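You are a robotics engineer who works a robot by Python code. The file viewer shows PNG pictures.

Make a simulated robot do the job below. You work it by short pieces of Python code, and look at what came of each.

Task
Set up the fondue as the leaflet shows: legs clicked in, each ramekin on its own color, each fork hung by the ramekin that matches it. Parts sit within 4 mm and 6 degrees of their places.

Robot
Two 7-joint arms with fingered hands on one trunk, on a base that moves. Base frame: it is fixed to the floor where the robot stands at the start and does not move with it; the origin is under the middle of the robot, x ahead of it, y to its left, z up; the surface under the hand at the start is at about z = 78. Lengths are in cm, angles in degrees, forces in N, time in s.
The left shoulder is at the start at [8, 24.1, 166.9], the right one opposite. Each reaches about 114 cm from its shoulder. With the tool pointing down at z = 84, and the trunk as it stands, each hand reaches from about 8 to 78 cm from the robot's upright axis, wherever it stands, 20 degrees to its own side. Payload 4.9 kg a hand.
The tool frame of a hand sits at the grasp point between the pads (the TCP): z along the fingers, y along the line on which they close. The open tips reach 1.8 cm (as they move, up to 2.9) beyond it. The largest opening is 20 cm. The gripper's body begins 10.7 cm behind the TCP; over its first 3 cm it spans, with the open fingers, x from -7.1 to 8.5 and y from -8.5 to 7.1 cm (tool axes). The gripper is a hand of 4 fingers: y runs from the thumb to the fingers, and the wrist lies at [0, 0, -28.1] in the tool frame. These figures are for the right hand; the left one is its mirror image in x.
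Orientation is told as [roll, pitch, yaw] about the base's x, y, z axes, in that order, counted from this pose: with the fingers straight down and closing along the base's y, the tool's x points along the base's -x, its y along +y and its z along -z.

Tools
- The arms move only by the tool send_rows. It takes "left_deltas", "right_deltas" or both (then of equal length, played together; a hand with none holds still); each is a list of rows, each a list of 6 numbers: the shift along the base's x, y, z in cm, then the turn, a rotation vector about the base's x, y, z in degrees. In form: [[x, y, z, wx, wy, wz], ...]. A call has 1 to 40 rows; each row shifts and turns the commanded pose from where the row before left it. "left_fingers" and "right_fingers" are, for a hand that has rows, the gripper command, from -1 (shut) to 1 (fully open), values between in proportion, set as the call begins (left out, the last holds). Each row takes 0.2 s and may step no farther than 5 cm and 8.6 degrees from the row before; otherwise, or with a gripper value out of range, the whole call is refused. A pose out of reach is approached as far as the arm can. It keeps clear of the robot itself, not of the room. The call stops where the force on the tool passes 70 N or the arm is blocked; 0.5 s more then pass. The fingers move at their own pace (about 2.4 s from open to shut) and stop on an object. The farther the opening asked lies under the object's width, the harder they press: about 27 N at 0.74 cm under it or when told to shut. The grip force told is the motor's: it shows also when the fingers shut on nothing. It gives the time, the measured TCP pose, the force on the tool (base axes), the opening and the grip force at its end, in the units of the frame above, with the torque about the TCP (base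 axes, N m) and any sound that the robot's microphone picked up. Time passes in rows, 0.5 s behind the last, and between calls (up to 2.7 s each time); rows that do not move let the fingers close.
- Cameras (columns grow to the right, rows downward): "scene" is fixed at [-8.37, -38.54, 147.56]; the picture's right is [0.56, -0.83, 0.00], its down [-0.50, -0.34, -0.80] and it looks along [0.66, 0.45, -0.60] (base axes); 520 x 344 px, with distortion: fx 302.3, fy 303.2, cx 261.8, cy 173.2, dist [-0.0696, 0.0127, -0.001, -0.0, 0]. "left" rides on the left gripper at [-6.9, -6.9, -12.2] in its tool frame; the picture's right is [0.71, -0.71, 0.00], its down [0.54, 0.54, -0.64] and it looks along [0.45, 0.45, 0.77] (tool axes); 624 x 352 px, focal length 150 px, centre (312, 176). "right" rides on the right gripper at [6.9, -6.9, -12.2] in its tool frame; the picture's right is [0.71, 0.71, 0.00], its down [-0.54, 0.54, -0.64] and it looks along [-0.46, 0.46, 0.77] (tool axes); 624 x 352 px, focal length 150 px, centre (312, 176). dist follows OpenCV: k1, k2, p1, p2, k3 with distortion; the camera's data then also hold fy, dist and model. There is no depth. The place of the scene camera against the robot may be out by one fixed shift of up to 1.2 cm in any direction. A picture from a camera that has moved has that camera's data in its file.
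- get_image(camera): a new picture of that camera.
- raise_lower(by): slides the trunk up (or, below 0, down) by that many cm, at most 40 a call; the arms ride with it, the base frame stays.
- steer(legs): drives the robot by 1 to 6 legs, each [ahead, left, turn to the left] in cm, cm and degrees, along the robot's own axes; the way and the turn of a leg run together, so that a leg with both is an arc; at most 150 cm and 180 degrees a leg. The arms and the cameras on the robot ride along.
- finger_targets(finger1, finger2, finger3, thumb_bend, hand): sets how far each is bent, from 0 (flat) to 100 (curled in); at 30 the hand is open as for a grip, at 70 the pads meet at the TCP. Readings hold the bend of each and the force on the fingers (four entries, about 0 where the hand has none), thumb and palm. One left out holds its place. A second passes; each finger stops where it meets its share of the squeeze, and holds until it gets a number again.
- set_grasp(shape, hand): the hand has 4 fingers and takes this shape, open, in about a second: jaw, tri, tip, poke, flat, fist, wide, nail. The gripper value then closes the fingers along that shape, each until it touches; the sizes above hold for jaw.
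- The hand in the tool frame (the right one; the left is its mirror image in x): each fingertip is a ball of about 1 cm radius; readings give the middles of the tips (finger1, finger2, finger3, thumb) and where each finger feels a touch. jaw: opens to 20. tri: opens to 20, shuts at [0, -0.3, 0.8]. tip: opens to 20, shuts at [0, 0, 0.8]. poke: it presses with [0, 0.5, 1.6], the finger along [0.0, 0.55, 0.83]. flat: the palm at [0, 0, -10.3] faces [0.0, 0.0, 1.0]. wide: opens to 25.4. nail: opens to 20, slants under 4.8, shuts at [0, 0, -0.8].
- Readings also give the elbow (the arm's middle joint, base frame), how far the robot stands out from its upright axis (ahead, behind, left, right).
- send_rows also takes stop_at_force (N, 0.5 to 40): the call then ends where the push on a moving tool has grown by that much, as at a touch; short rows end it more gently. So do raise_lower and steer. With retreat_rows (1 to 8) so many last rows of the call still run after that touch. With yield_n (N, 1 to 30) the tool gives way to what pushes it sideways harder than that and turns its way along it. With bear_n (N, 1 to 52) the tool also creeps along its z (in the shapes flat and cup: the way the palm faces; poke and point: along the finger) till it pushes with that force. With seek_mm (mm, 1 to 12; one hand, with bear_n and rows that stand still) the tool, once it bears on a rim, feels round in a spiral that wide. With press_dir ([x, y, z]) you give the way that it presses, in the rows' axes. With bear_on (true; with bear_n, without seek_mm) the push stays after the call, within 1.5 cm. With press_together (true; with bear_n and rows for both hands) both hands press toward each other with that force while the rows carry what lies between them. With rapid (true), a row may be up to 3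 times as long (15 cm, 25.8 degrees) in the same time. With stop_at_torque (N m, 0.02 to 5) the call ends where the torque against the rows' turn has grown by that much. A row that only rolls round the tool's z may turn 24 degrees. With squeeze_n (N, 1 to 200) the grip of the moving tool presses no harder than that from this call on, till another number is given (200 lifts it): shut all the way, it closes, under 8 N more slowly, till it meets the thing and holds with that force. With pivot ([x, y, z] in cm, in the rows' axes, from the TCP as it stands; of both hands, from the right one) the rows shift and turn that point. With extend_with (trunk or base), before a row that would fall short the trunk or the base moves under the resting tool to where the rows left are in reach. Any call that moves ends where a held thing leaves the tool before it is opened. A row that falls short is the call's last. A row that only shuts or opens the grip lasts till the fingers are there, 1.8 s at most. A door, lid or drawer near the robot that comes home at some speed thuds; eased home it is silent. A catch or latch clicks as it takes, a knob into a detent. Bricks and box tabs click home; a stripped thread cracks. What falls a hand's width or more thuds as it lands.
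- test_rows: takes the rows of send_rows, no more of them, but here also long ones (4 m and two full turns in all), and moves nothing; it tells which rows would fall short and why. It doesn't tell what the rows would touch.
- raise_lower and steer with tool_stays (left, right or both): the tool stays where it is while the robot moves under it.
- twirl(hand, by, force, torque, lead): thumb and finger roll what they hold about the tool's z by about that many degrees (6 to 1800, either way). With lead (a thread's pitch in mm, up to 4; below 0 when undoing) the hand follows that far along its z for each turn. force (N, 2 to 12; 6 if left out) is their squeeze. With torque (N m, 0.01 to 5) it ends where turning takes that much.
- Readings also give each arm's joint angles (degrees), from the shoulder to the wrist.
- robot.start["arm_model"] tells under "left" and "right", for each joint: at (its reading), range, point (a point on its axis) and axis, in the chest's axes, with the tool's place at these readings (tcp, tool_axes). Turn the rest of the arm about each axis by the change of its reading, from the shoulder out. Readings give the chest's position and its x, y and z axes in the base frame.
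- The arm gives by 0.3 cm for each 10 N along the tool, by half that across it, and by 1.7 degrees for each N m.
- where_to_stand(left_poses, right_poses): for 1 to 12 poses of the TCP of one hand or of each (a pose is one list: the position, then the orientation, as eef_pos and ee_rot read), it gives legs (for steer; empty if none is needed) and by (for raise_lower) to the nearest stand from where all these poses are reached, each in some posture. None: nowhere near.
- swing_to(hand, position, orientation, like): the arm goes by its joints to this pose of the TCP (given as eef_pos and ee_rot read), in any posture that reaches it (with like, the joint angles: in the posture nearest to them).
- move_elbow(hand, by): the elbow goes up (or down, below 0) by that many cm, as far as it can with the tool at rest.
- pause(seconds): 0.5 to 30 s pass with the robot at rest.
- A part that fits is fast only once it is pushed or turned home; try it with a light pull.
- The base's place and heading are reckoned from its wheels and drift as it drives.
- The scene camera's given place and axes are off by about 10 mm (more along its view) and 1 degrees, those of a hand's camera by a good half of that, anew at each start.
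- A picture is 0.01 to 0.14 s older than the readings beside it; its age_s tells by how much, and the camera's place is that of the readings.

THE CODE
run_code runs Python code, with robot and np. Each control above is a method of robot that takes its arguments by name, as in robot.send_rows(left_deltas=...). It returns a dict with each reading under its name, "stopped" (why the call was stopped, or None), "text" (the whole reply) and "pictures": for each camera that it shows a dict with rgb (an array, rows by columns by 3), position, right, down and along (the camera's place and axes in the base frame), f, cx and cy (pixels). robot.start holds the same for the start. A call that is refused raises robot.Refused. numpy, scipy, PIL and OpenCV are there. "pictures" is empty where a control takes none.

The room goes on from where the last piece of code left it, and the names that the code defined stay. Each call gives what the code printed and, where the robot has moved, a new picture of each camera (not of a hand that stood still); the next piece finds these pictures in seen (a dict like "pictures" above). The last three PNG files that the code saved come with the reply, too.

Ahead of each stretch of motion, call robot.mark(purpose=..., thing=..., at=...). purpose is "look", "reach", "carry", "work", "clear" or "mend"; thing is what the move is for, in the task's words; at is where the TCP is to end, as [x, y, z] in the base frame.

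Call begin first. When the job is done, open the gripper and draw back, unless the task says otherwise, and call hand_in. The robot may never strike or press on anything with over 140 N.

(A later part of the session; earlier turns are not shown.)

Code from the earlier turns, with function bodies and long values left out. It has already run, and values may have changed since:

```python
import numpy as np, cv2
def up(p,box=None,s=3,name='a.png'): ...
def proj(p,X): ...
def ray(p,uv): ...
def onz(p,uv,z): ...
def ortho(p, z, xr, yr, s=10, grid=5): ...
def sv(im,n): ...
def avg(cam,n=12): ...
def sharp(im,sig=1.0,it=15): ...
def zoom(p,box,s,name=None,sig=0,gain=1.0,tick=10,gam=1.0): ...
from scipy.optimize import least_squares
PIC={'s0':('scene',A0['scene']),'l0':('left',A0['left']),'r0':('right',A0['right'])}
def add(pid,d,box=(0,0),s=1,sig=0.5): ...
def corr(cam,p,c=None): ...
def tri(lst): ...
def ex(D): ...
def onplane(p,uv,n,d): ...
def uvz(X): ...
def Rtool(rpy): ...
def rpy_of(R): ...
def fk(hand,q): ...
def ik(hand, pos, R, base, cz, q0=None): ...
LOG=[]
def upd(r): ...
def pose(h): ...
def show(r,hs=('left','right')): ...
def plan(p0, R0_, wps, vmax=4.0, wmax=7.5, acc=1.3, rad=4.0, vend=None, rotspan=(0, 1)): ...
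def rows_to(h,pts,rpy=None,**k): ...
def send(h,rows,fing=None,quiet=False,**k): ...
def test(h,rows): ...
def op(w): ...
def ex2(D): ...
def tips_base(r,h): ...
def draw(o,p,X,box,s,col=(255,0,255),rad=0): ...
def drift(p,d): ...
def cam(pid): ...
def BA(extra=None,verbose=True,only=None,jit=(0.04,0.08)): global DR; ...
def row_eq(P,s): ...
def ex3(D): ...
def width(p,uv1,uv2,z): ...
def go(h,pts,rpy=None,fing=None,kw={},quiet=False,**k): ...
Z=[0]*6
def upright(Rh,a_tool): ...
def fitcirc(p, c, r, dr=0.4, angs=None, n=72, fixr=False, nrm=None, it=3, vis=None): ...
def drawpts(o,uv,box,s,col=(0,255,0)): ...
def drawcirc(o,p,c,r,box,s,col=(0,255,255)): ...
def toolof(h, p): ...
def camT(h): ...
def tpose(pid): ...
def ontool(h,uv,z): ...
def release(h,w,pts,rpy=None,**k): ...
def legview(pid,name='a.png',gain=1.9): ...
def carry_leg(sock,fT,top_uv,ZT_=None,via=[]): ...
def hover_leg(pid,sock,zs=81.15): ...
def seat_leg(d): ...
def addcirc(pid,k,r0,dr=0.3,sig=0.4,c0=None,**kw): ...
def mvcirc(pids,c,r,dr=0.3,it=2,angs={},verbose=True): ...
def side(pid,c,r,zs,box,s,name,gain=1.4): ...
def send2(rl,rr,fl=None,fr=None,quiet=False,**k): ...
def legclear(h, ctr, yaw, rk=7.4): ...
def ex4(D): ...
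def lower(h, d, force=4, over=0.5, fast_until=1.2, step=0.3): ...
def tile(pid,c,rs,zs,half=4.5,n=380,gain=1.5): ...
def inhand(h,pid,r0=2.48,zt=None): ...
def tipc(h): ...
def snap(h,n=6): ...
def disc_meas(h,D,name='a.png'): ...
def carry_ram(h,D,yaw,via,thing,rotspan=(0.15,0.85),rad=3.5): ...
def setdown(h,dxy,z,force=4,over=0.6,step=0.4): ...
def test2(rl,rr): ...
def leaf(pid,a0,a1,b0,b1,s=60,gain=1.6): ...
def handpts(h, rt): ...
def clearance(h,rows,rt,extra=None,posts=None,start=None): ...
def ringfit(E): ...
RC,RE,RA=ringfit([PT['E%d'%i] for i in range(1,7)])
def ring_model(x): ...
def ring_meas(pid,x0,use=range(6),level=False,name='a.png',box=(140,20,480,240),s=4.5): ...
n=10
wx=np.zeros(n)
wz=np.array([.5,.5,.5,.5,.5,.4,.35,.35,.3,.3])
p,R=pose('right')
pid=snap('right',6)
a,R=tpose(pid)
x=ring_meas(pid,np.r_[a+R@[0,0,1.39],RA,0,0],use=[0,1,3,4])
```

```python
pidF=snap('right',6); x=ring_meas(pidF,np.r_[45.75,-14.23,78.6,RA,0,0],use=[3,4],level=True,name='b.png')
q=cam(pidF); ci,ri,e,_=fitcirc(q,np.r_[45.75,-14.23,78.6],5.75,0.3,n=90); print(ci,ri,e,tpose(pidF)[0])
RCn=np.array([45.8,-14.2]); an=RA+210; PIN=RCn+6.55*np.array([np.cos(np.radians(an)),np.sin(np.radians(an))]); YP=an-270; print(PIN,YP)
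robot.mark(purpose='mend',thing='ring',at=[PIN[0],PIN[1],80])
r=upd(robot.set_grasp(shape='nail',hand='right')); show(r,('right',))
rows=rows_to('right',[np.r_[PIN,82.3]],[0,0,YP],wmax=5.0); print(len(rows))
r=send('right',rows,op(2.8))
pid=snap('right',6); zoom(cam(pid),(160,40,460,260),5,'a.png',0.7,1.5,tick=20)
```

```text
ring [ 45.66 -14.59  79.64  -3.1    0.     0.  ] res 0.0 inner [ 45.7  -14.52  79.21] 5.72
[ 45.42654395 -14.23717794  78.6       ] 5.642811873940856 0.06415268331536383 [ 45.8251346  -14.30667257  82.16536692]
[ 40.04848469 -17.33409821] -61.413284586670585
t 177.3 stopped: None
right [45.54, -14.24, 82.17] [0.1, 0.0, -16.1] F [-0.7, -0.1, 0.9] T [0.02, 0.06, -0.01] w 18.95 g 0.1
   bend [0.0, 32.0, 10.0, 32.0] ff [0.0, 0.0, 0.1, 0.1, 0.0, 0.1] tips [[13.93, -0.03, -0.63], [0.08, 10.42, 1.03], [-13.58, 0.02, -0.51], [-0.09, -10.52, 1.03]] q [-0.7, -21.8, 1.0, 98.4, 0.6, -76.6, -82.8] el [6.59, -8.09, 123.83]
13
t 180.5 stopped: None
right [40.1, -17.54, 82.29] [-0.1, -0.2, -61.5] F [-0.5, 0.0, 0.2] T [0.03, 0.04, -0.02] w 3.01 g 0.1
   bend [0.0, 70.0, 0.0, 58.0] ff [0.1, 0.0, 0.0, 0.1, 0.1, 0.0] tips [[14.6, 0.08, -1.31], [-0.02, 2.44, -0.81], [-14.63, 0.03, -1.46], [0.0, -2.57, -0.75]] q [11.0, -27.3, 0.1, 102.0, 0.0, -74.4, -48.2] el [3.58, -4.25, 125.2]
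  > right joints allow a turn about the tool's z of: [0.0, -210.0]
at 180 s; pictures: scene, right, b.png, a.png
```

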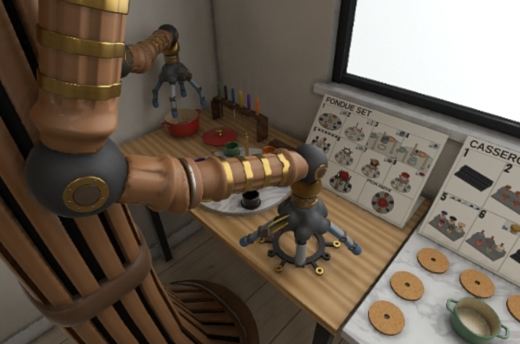

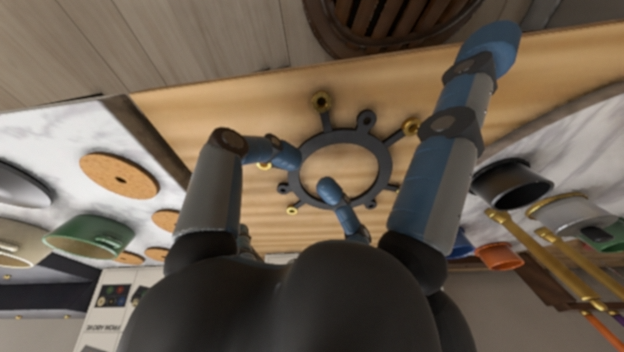

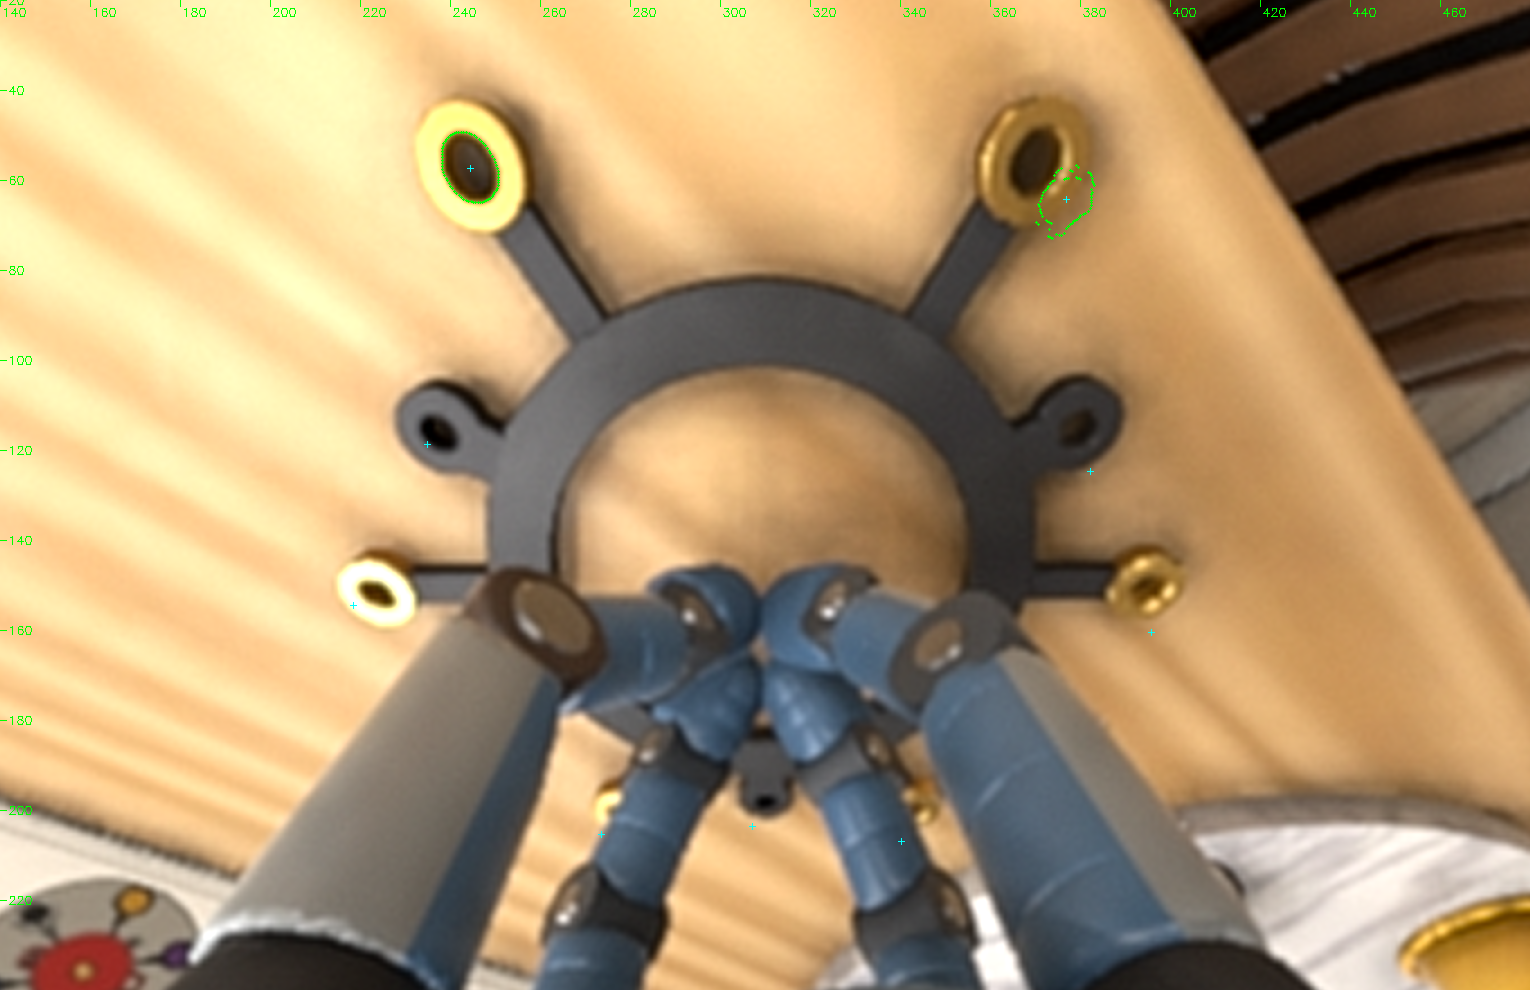

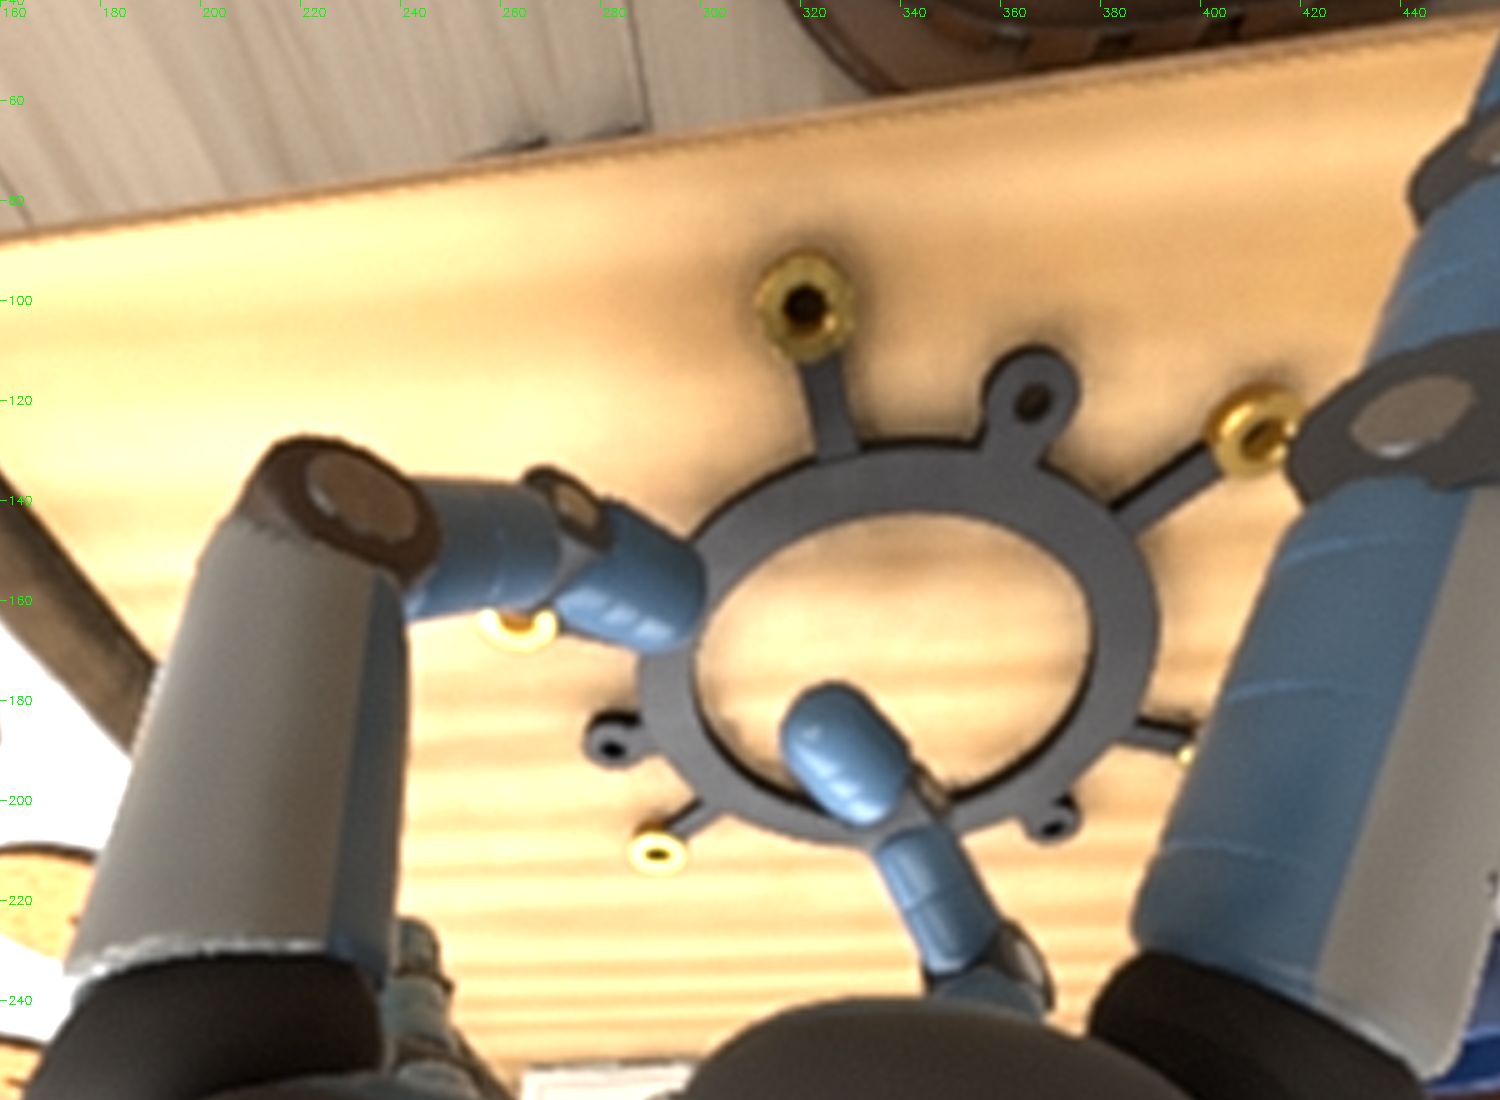

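```python
def ring_pnp(pid,pts,x0,box,s,level=False,zfix=None):
    q=cam(pid)
    def f(y):
        y=np.array(y)
        if level: y[4:]=0
        if zfix: y[2]=zfix
        E,G,_=ring_model(y); D={**{'E%d'%(i+1):E[i] for i in range(6)},**{'G%d'%(i+1):G[i]+[0,0,0.04] for i in range(3)}}
        return np.ravel([proj(q,D[k])-(np.array(box[:2])+np.array(v)/s) for k,v in pts.items()])
    sol=least_squares(f,x0); x=sol.x
    if level: x[4:]=0
    print('ring',x.round(2),'res',sol.fun.round(1)); return x
x=ring_pnp(pid,dict(E4=(805,305),E3=(1262,432),G2=(1033,401),G3=(613,748),E6=(657,854),G1=(1053,828)),np.r_[45.5,-14.2,78.6,RA,0,0],(160,40),5,level=True)
a,R=tpose(pid); an=x[3]+210; pin=x[:2]+6.55*np.array([np.cos(np.radians(an)),np.sin(np.radians(an))]); d=pin-(a+R@[0,-0.06,3.7])[:2]; print(a,pin,d,an-270-rpy_of(R)[2])
n=10; wx=np.zeros(n); wx[:3]=1/3; wz=np.array([.5,.5,.5,.5,.5,.5,.4,.35,.3,.3])
r=send('right',np.c_[wx*d[0],wx*d[1],-wz,0*wx,wx*0.2,0*wx],stop_at_force=4)
pid=snap('right',6); zoom(cam(pid),(220,80,420,250),7,'a.png',0.7,1.5,tick=20)
```

```text
ring [ 45.24 -14.74  78.76  -0.38   0.     0.  ] res [-0.3  0.1  0.4  0.3  0.   0.  -0.   0.2 -0.1 -0.3 -0.1 -0.6]
[ 40.21171687 -17.49877497  82.39589668] [ 39.54261255 -17.97434481] [-0.6312608  -0.43634042] 1.196302694257895
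t 183.4 stopped: stopped in row 10 (right hand): the force on the tool changed by as much as was asked; the commanded pose now lies on the row's line, as far along as the tool got
right [39.52, -17.77, 78.12] [0.0, -0.2, -61.4] F [0.2, 0.6, 2.4] T [-0.02, 0.02, 0.02] w 2.79 g 0.1
   bend [0.0, 71.0, 0.0, 59.0] ff [0.1, 0.7, 0.0, 0.0, 1.2, 0.0] tips [[14.6, 0.08, -1.31], [0.07, 2.25, -0.79], [-14.5, 0.01, -1.22], [-0.05, -2.34, -0.82]] q [10.7, -25.8, 1.0, 94.8, 0.4, -68.8, -48.9] el [4.46, -4.41, 124.99]
  > right_touch: [-, [0.04, 2.31, 0.05], -, [-0.04, -2.29, 0.06]]
  > right joints allow a turn about the tool's z of: [0.0, -200.0]
  > stopped in row 10 (right hand): the force on the tool changed by as much as was asked; the commanded pose now lies on the row's line, as far along as the tool got
at 183 s; pictures: scene, right, a.png
```

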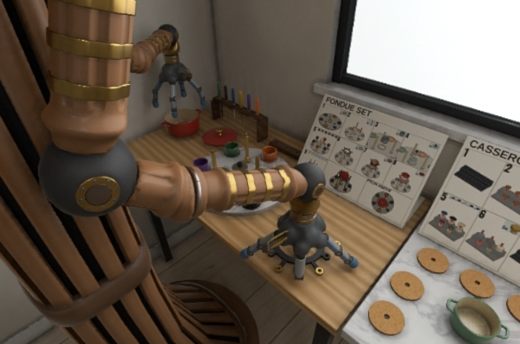

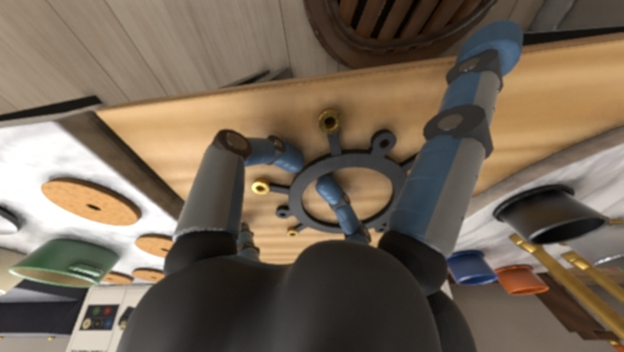

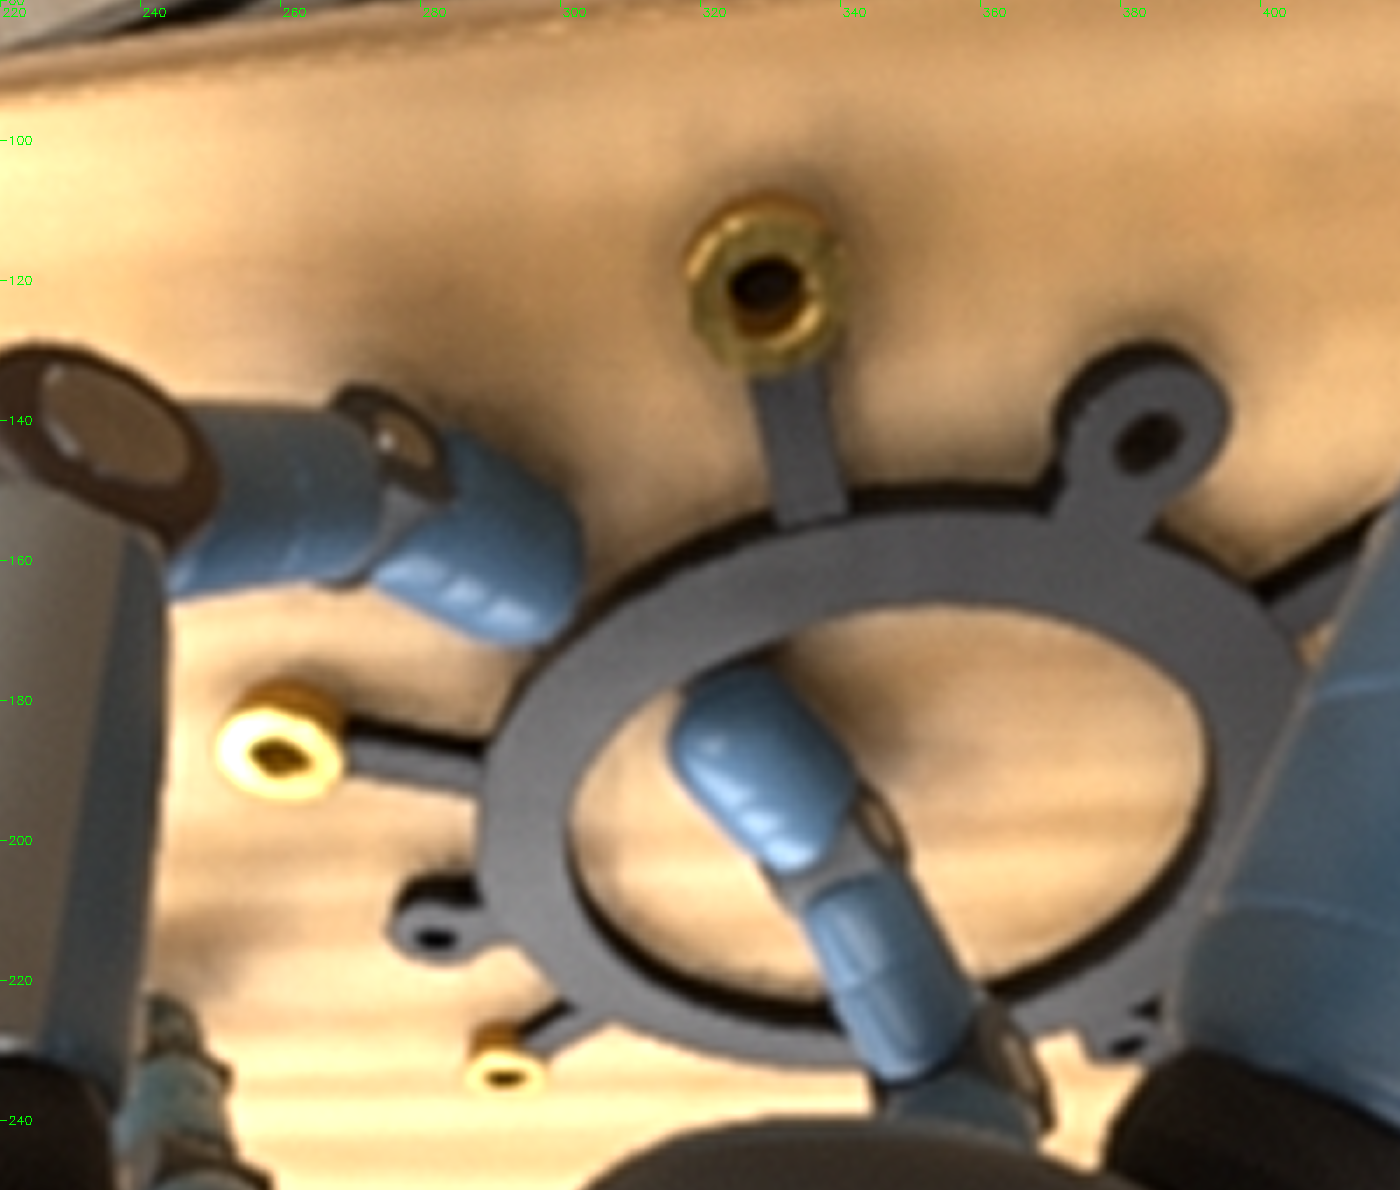

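```python
r=send('right',[Z]*4,-1,squeeze_n=25,bear_n=3)
pid=snap('right',6); zoom(cam(pid),(220,80,420,250),7,'a.png',0.7,1.5,tick=20)
```

```text
t 184.7 stopped: None
right [39.5, -17.78, 78.11] [0.1, -0.3, -61.6] F [0.2, 0.6, 0.9] T [-0.05, 0.03, -0.03] w 1.23 g 24.4
   bend [8.0, 74.0, 11.0, 62.0] ff [0.1, 16.6, 0.1, 0.0, 17.3, 0.1] tips [[14.01, 0.0, -0.7], [-0.02, 1.52, -0.87], [-13.75, -0.02, -0.55], [0.0, -1.51, -0.9]] q [10.8, -25.8, 1.0, 94.8, 0.4, -68.7, -48.9] el [4.29, -4.91, 124.94]
  > left_mean force: [-0.09, 0.15, 0.21]
  > right_mean force: [-0.16, 0.02, 2.61]
  > right_touch: [-, [0.11, 0.8, -0.02], -, [-0.24, -0.92, 0.01]]
  > right joints allow a turn about the tool's z of: [0.0, -200.0]
at 185 s; pictures: scene, right, a.png
```

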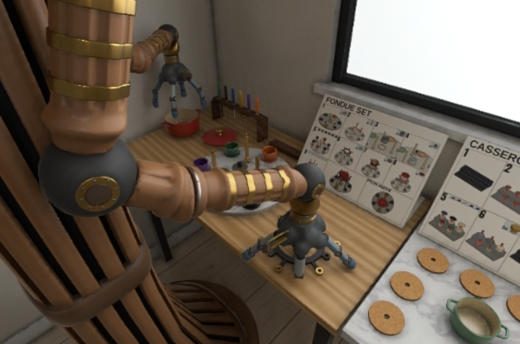

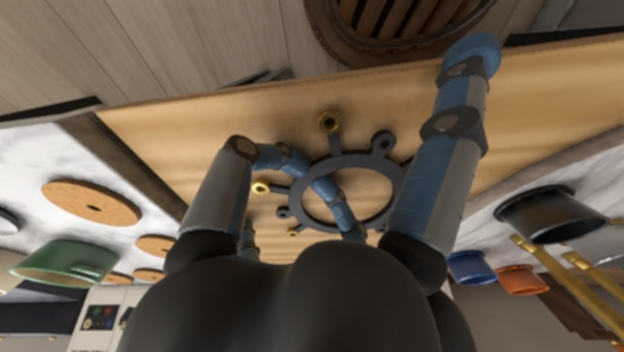

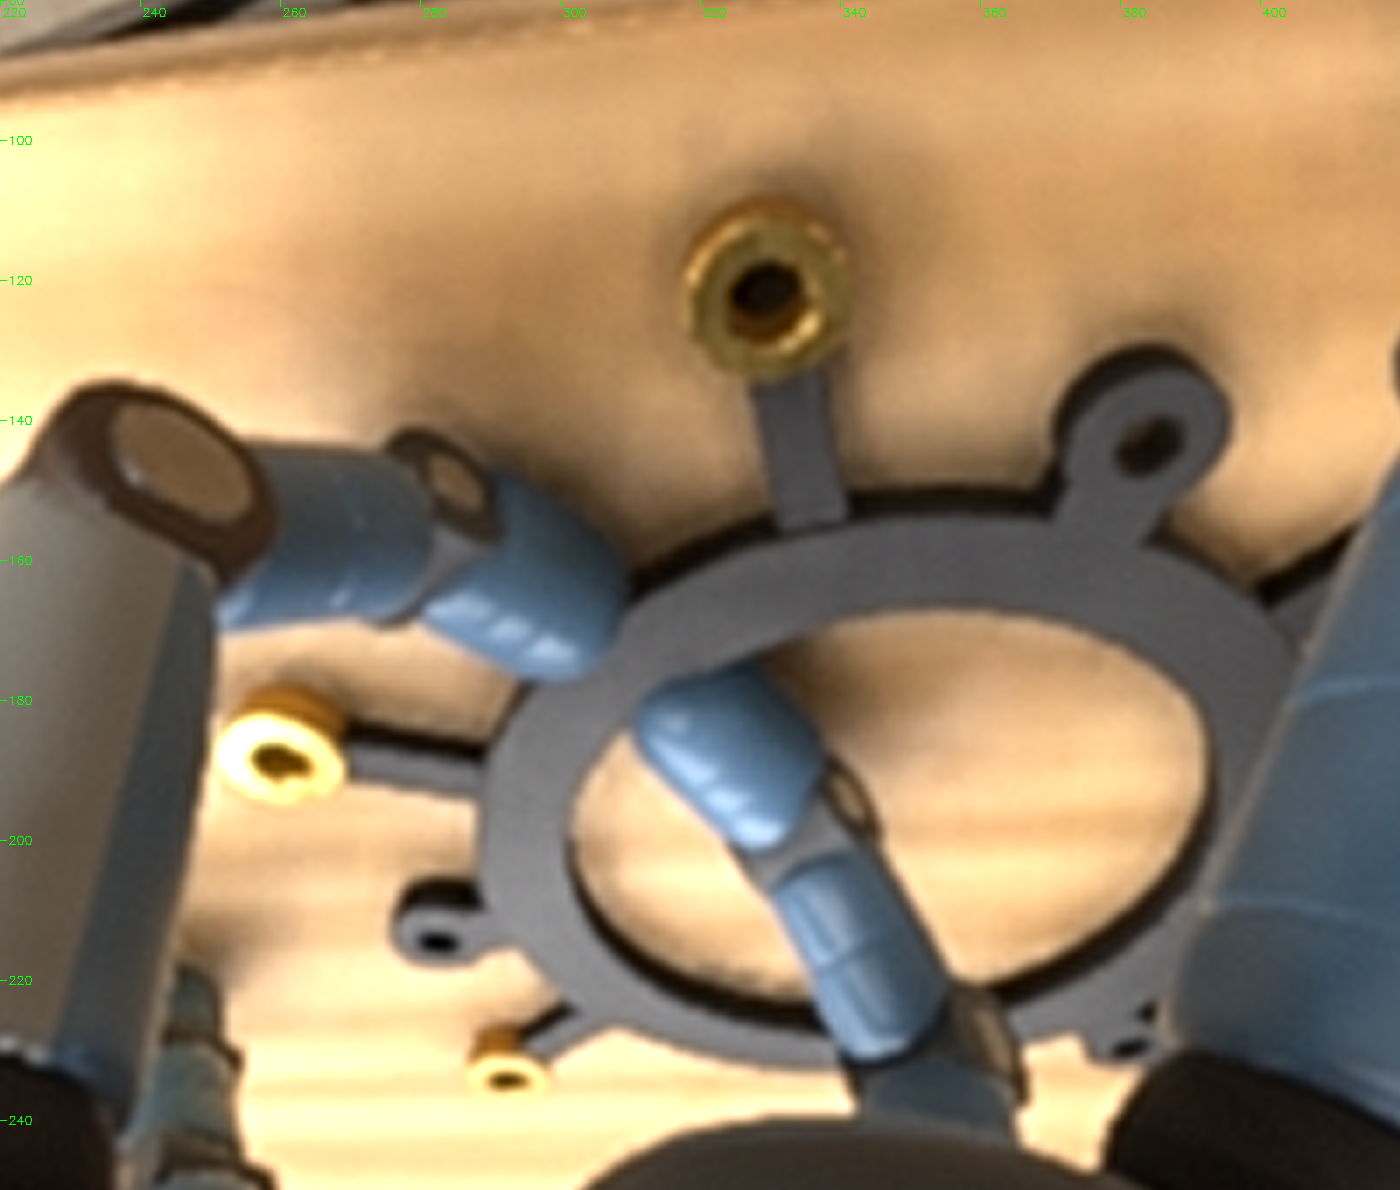

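```python
pidG=pid
robot.mark(purpose='carry',thing='ring',at=[53.5,15.2,91.2])
r=send('right',[[0,0,z,0,0,0] for z in(0.3,0.6,0.8,0.8,0.5)]+[Z]*3)
pid=snap('right',6); zoom(cam(pid),(220,80,420,250),7,'a.png',0.7,1.5,tick=20)
PIC['sx']=('scene',avg('scene',6)); zoom(cam('sx'),(230,200,370,300),9,'b.png',0.7,1.4)
```

```text
t 185.3 stopped: stopped in row 1 (right hand): the force on the tool passed its limit at 96 N (the readings are from after the stop); the commanded pose is now the measured one
right [39.46, -17.81, 78.47] [0.0, -0.3, -61.6] F [-0.8, -0.7, 5.9] T [-0.01, -0.02, -0.03] w 0.88 g 24.8
   bend [16.0, 74.0, 17.0, 63.0] ff [5.7, 18.0, 5.7, 0.0, 17.9, 0.1] tips [[13.0, -0.03, -0.11], [0.05, 1.45, -0.84], [-12.92, 0.05, 0.03], [0.04, -1.47, -0.85]] q [10.8, -26.1, 0.9, 95.5, 0.3, -69.1, -48.7] el [4.47, -4.74, 124.9]
  > right_touch: [[13.08, 0.0, 0.46], [0.02, 0.75, 0.03], [-12.88, 0.01, 0.53], [-0.18, -0.87, 0.09]]
  > right joints allow a turn about the tool's z of: [0.0, -210.0]
  > stops so far: 1, the hardest at 96 N
  > stopped in row 1 (right hand): the force on the tool passed its limit at 96 N (the readings are from after the stop); the commanded pose is now the measured one
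at 185 s; hardest force stop 96 N; pictures: scene, right, a.png, b.png
```

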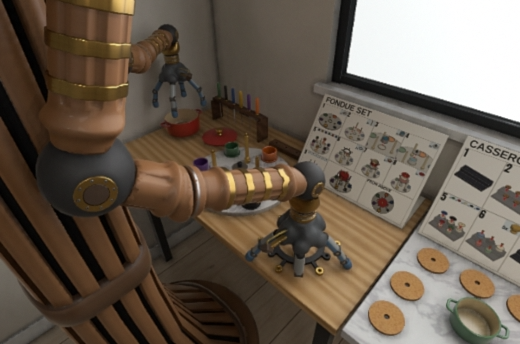

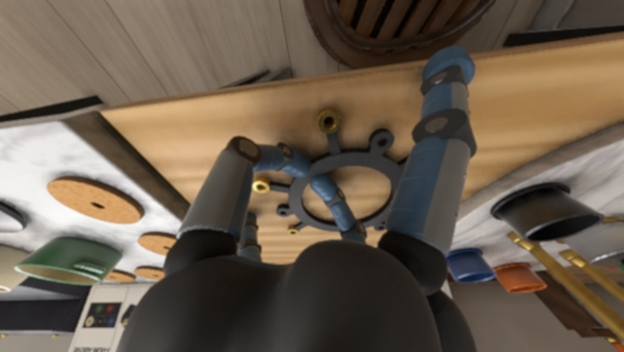

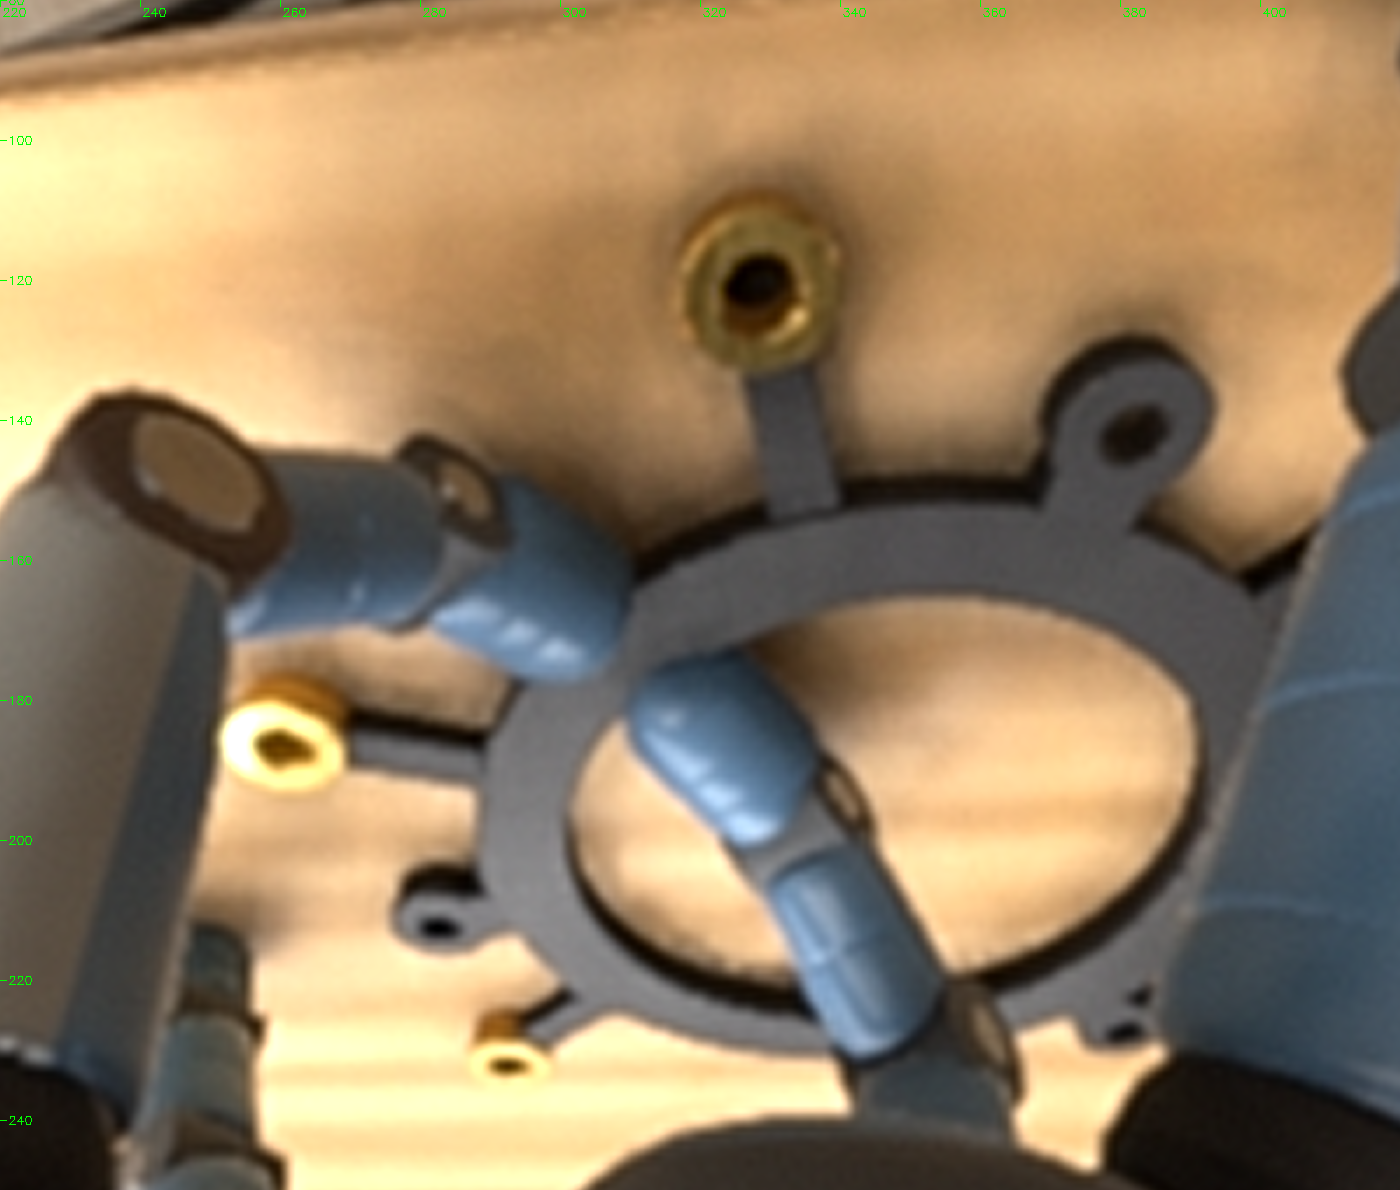

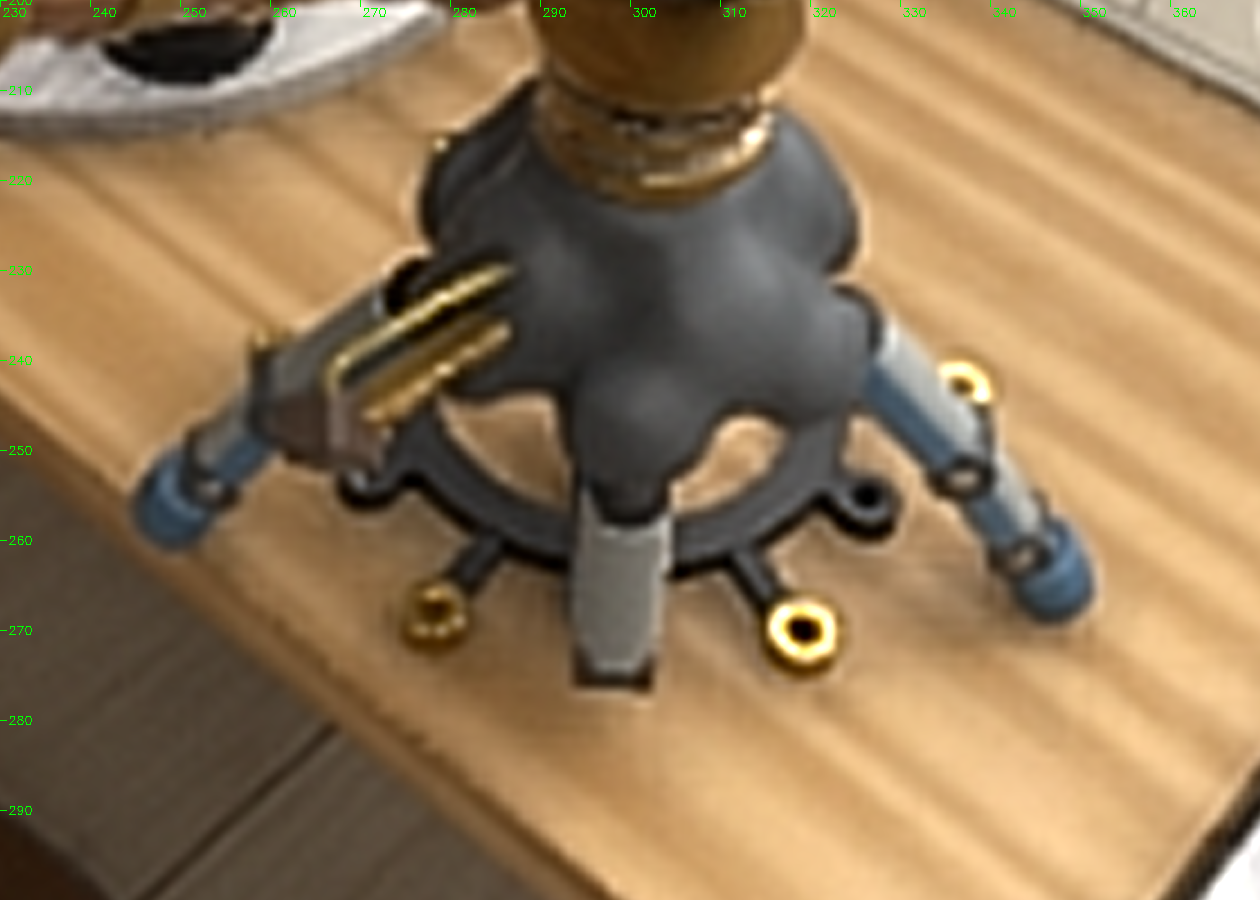

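```python
print(r['text'])
pidH=pid; pidA='r%d'%(int(pidG[1:])-1)
def ring_tool(pid,pts,box=(220,80),s=7):
    a,R=tpose(pid); x=ring_pnp(pid,pts,np.r_[45.2,-14.7,78.7,0,0,0],box,s); E,G,Rr=ring_model(x)
    pin=x[:3]+Rr@[6.55*np.cos(np.radians(210)),6.55*np.sin(np.radians(210)),0]
    print('   centre in tool',((x[:3]-a)@R).round(2),'band at pinch in tool',((pin-a)@R).round(2),'normal in tool',np.degrees(Rr[:,2]@R)[:2].round(1),'hand',a.round(2)); return x
ring_tool(pidA,dict(E4=(768,289),E5=(281,756),E6=(505,1077),G2=(1149,441),G3=(436,937),G1=(1126,1044)))
ring_tool(pidG,dict(E4=(768,294),E5=(281,762),E6=(506,1080),G2=(1150,443),G3=(438,941),G1=(1128,1047)))
ring_tool(pidH,dict(E4=(760,287),E5=(283,747),E6=(507,1066),G2=(1134,431),G3=(436,927),G1=(1124,1033)))
for l in LOG[-9:]: print(l['t'],l['right_bend'],l['right_gripper_width'],l['right_grip_force'],l['right_finger forces'],l['right_contact_force'],l.get('right_mean force'))
```

```text
t: 185.3
left_eef_pos: [73.13, 61.62, 92.07]
left_ee_rot: [0.1, 0.3, -53.0]
left_contact_force: [0.2, 0.7, -0.8]
left_torque: [-0.01, -0.03, 0.03]
left_gripper_width: 18.4
left_grip_force: 0.0
left_shape: jaw
left_bend: [33.0, 33.0, 33.0, 33.0]
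left_finger forces: [0.1, 0.0, 0.1, 0.1, 0.0, 0.0]
left_fingertips: [[-10.24, -0.02, 0.79], [0.01, 10.21, 0.82], [10.16, -0.01, 0.84], [-0.04, -10.16, 0.94]]
left_joint angles: [21.3, 9.0, 16.8, 82.6, -2.8, -91.0, 7.6]
left_elbow: [37.0, 41.54, 123.06]
right_eef_pos: [39.46, -17.81, 78.47]
right_ee_rot: [0.0, -0.3, -61.6]
right_contact_force: [-0.8, -0.7, 5.9]
right_torque: [-0.01, -0.02, -0.03]
right_gripper_width: 0.88
right_grip_force: 24.8
right_shape: nail
right_bend: [16.0, 74.0, 17.0, 63.0]
right_finger forces: [5.7, 18.0, 5.7, 0.0, 17.9, 0.1]
right_fingertips: [[13.0, -0.03, -0.11], [0.05, 1.45, -0.84], [-12.92, 0.05, 0.03], [0.04, -1.47, -0.85]]
right_touch: [[13.08, 0.0, 0.46], [0.02, 0.75, 0.03], [-12.88, 0.01, 0.53], [-0.18, -0.87, 0.09]]
right_joint angles: [10.8, -26.1, 0.9, 95.5, 0.3, -69.1, -48.7]
right_elbow: [4.47, -4.74, 124.9]
right joints allow a turn about the tool's z of: [0.0, -210.0]
trunk travel left (down, up): [-68.7, 15.3]
robot x, y, heading: [15.2, 14.62, -8.5]
stands out: [59.7, 30.0, 63.8, 40.8]
chest position: [15.27, 15.05, 167.04]
chest axes: [[0.9888, -0.1491, -0.0016], [0.1491, 0.9888, -0.0009], [0.0018, 0.0007, 1.0]]
stops so far: 1, the hardest at 96 N
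stopped in row 1 (right hand): the force on the tool passed its limit at 96 N (the readings are from after the stop); the commanded pose is now the measured one
ring [ 4.530e+01 -1.474e+01  7.869e+01 -4.500e-01 -2.500e-01 -7.000e-02] res [ 0.2  0.2 -0.4 -0.4  0.   0.  -0.1 -0.   0.3  0.2  0.2 -0.1]
   centre in tool [ 0.04  6.54 -0.45] band at pinch in tool [-0.07 -0.01 -0.43] normal in tool [ 0.  -0.2] hand [ 39.58 -17.9   78.24]
ring [ 45.3  -14.74  78.74  -0.39  -0.31  -0.15] res [ 0.1  0.1 -0.4 -0.5  0.1  0.1 -0.1  0.1  0.1  0.2  0.2 -0.2]
   centre in tool [ 0.04  6.57 -0.5 ] band at pinch in tool [-0.09  0.02 -0.49] normal in tool [ 0.1 -0.1] hand [ 39.55 -17.91  78.22]
ring [ 45.3  -14.72  78.78  -0.21  -0.36  -0.15] res [-0.1 -0.1 -0.3 -0.3  0.   0.1  0.   0.2  0.5  0.2 -0.1 -0.1]
   centre in tool [-0.01  6.54 -0.17] band at pinch in tool [-0.15 -0.01 -0.15] normal in tool [-0.1 -0.2] hand [ 39.55 -17.84  78.6 ]
168.2 [37.0, 36.0, 37.0, 37.0] 16.58 0.1 [0.1, 0.0, 0.0, 0.0, 0.1, 0.0] [0.5, 0.2, 1.0] None
170.8 [36.0, 36.0, 37.0, 37.0] 16.58 0.1 [0.6, 0.0, 0.7, 0.0, 0.0, 0.0] [-0.3, 0.6, 2.0] None
172.7 [42.0, 42.0, 42.0, 42.0] 14.16 15.4 [14.3, 13.6, 14.1, 0.0, 12.3, 0.0] [-0.8, 2.0, 3.6] [0.06, 0.55, 2.65]
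174.1 [64.0, 64.0, 63.0, 55.0] 7.33 14.9 [0.1, 0.0, 0.0, 0.0, 0.0, 0.0] [-0.5, -0.3, -0.4] None
177.3 [0.0, 32.0, 10.0, 32.0] 18.95 0.1 [0.0, 0.0, 0.1, 0.1, 0.0, 0.1] [-0.7, -0.1, 0.9] None
180.5 [0.0, 70.0, 0.0, 58.0] 3.01 0.1 [0.1, 0.0, 0.0, 0.1, 0.1, 0.0] [-0.5, 0.0, 0.2] None
183.4 [0.0, 71.0, 0.0, 59.0] 2.79 0.1 [0.1, 0.7, 0.0, 0.0, 1.2, 0.0] [0.2, 0.6, 2.4] None
184.7 [8.0, 74.0, 11.0, 62.0] 1.23 24.4 [0.1, 16.6, 0.1, 0.0, 17.3, 0.1] [0.2, 0.6, 0.9] [-0.16, 0.02, 2.61]
185.3 [16.0, 74.0, 17.0, 63.0] 0.88 24.8 [5.7, 18.0, 5.7, 0.0, 17.9, 0.1] [-0.8, -0.7, 5.9] None
at 185 s; pictures: none, as the robot has not moved
```

```python
robot.mark(purpose='mend',thing='ring',at=[39.46,-17.81,78.3])
r=upd(robot.finger_targets(finger1=0,finger3=0,hand='right')); show(r,('right',))
r=upd(robot.pause(seconds=1.0)); show(r,('right',))
pid=snap('right',6); zoom(cam(pid),(220,80,420,250),7,'a.png',0.7,1.5,tick=20)
```

```text
t 186.0 stopped: stopped (right hand): the force on the tool passed its limit at 132 N (the readings are from after the stop); the commanded pose is now the measured one
right [39.29, -17.75, 78.53] [0.0, -0.2, -61.7] F [-0.8, 2.4, 3.5] T [-0.01, 0.03, -0.1] w 12.63 g 21.9
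   bend [0.0, 74.0, 0.0, 63.0] ff [0.0, 22.2, 0.0, 0.0, 22.4, 0.0] tips [[14.12, 0.03, -0.89], [0.05, 1.45, -0.84], [-14.06, 0.0, -0.84], [0.04, -1.25, -0.79]] q [10.7, -26.1, 0.9, 95.7, 0.4, -69.4, -48.8] el [4.1, -4.8, 124.84]
  > left_mean force: [0.47, 0.35, -0.16]
  > right_mean force: [-2.32, 0.15, 13.09]
  > right_touch: [-, [-0.09, 0.87, -0.05], -, [-0.28, -1.01, 0.12]]
  > stops so far: 2, the hardest at 132 N
  > stopped (right hand): the force on the tool passed its limit at 132 N (the readings are from after the stop); the commanded pose is now the measured one
t 187.0 stopped: None
right [39.37, -17.87, 78.68] [0.0, -0.2, -61.7] F [-2.2, 1.2, 4.9] T [0.0, 0.04, -0.08] w 12.53 g 22.8
   bend [2.0, 74.0, 2.0, 63.0] ff [0.0, 22.4, 0.0, 0.0, 23.3, 0.1] tips [[14.03, -0.03, -0.93], [-0.12, 1.38, -0.9], [-13.88, -0.03, -0.77], [0.04, -1.25, -0.79]] q [10.8, -26.1, 1.0, 95.8, 0.4, -69.5, -48.8] el [4.41, -4.92, 124.56]
  > left_mean force: [-0.04, 0.27, -0.27]
  > right_mean force: [-1.86, 1.05, 4.62]
  > right_touch: [-, [-0.08, 0.78, 0.01], -, [-0.31, -0.88, -0.06]]
  > stops so far: 2, the hardest at 132 N
at 187 s; hardest force stop 132 N; pictures: scene, right, a.png
```

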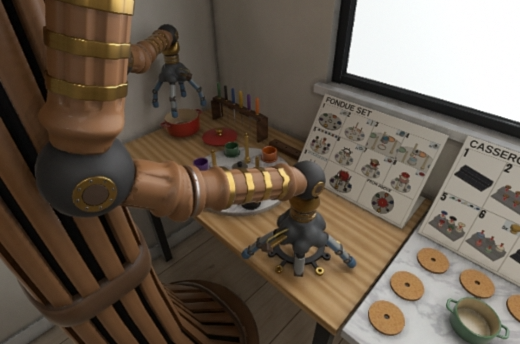

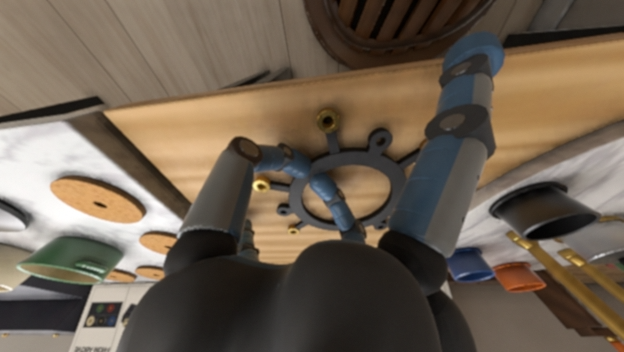

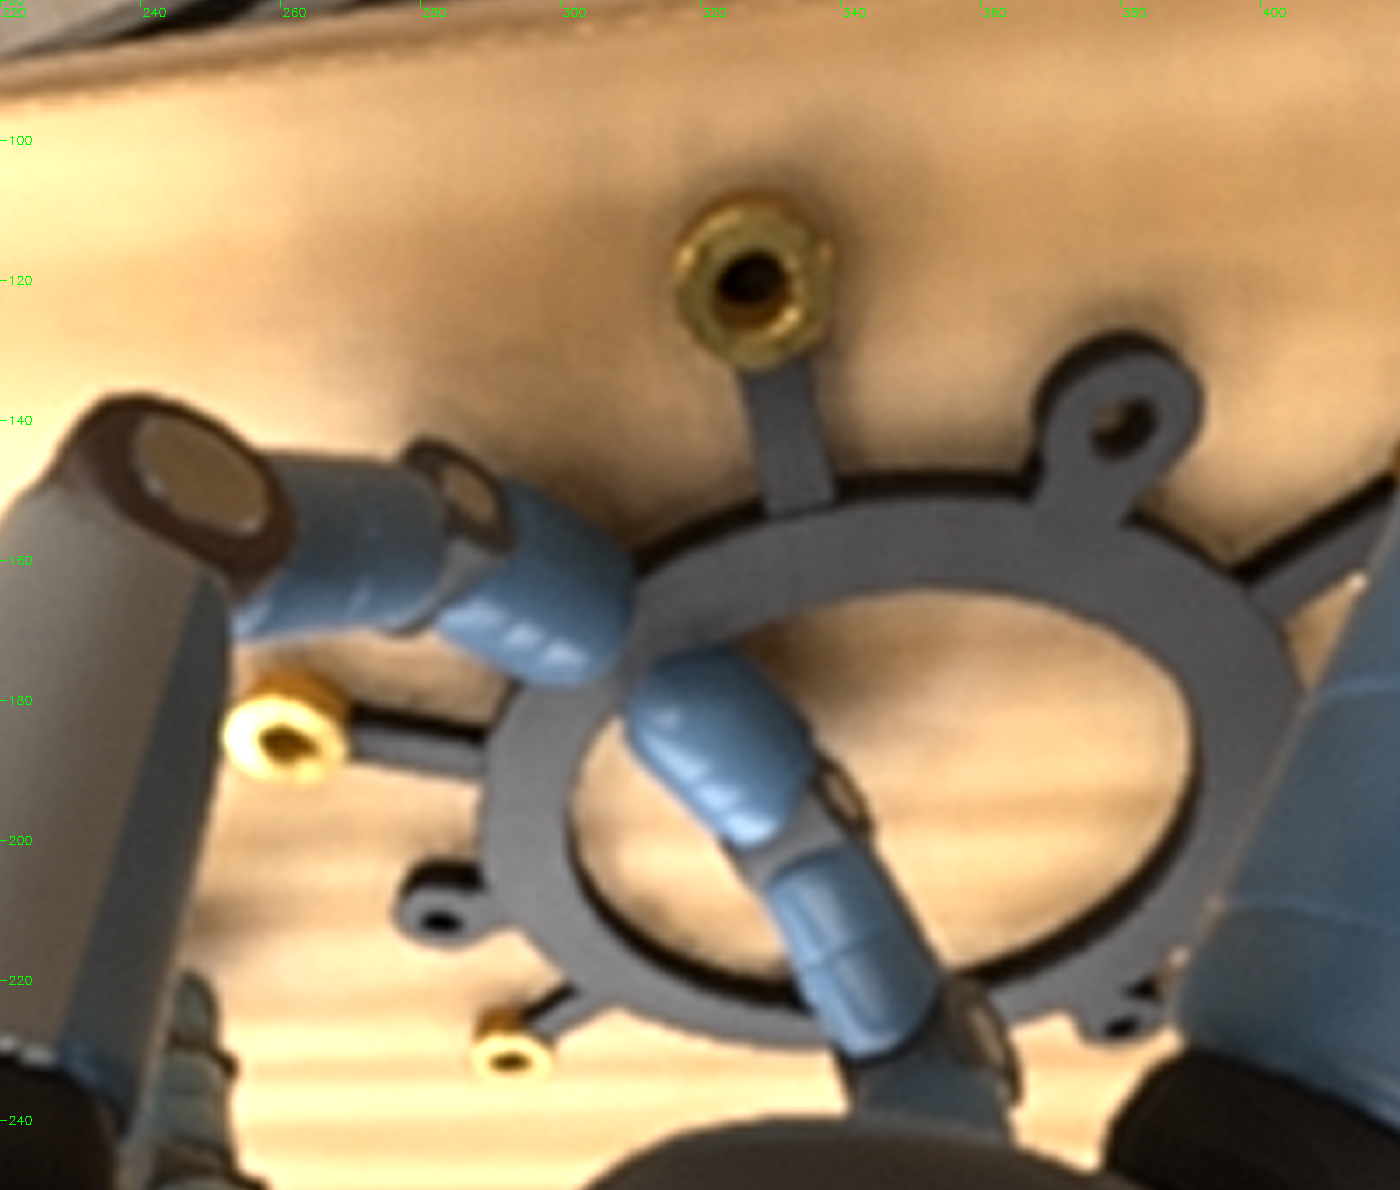

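```python
robot.mark(purpose='mend',thing='ring',at=[39.4,-17.85,83])
r=send('right',[[0,0,z,0,0,0] for z in(0.2,0.3,0.5,0.8,1.0,1.0,0.6)])
pid=snap('right',6); zoom(cam(pid),(160,40,460,260),5,'a.png',0.7,1.5,tick=20)
```

```text
t 188.7 stopped: None
right [39.47, -17.74, 82.9] [-0.1, -0.3, -61.5] F [0.9, -0.1, -5.0] T [0.01, 0.02, -0.03] w 12.53 g 19.1
   bend [2.0, 73.0, 2.0, 64.0] ff [0.1, 21.0, 0.0, 0.0, 17.6, 0.0] tips [[14.03, -0.03, -0.93], [-0.01, 1.54, -0.65], [-13.88, -0.03, -0.77], [0.05, -1.08, -1.0]] q [10.4, -28.4, 1.1, 103.7, 0.4, -74.9, -48.6] el [2.58, -4.44, 125.45]
  > right_touch: [-, [-0.08, 1.0, 0.26], -, [-0.27, -0.62, -0.07]]
  > right joints allow a turn about the tool's z of: [0.0, -210.0]
  > stops so far: 2, the hardest at 132 N
at 189 s; pictures: scene, right, a.png
```

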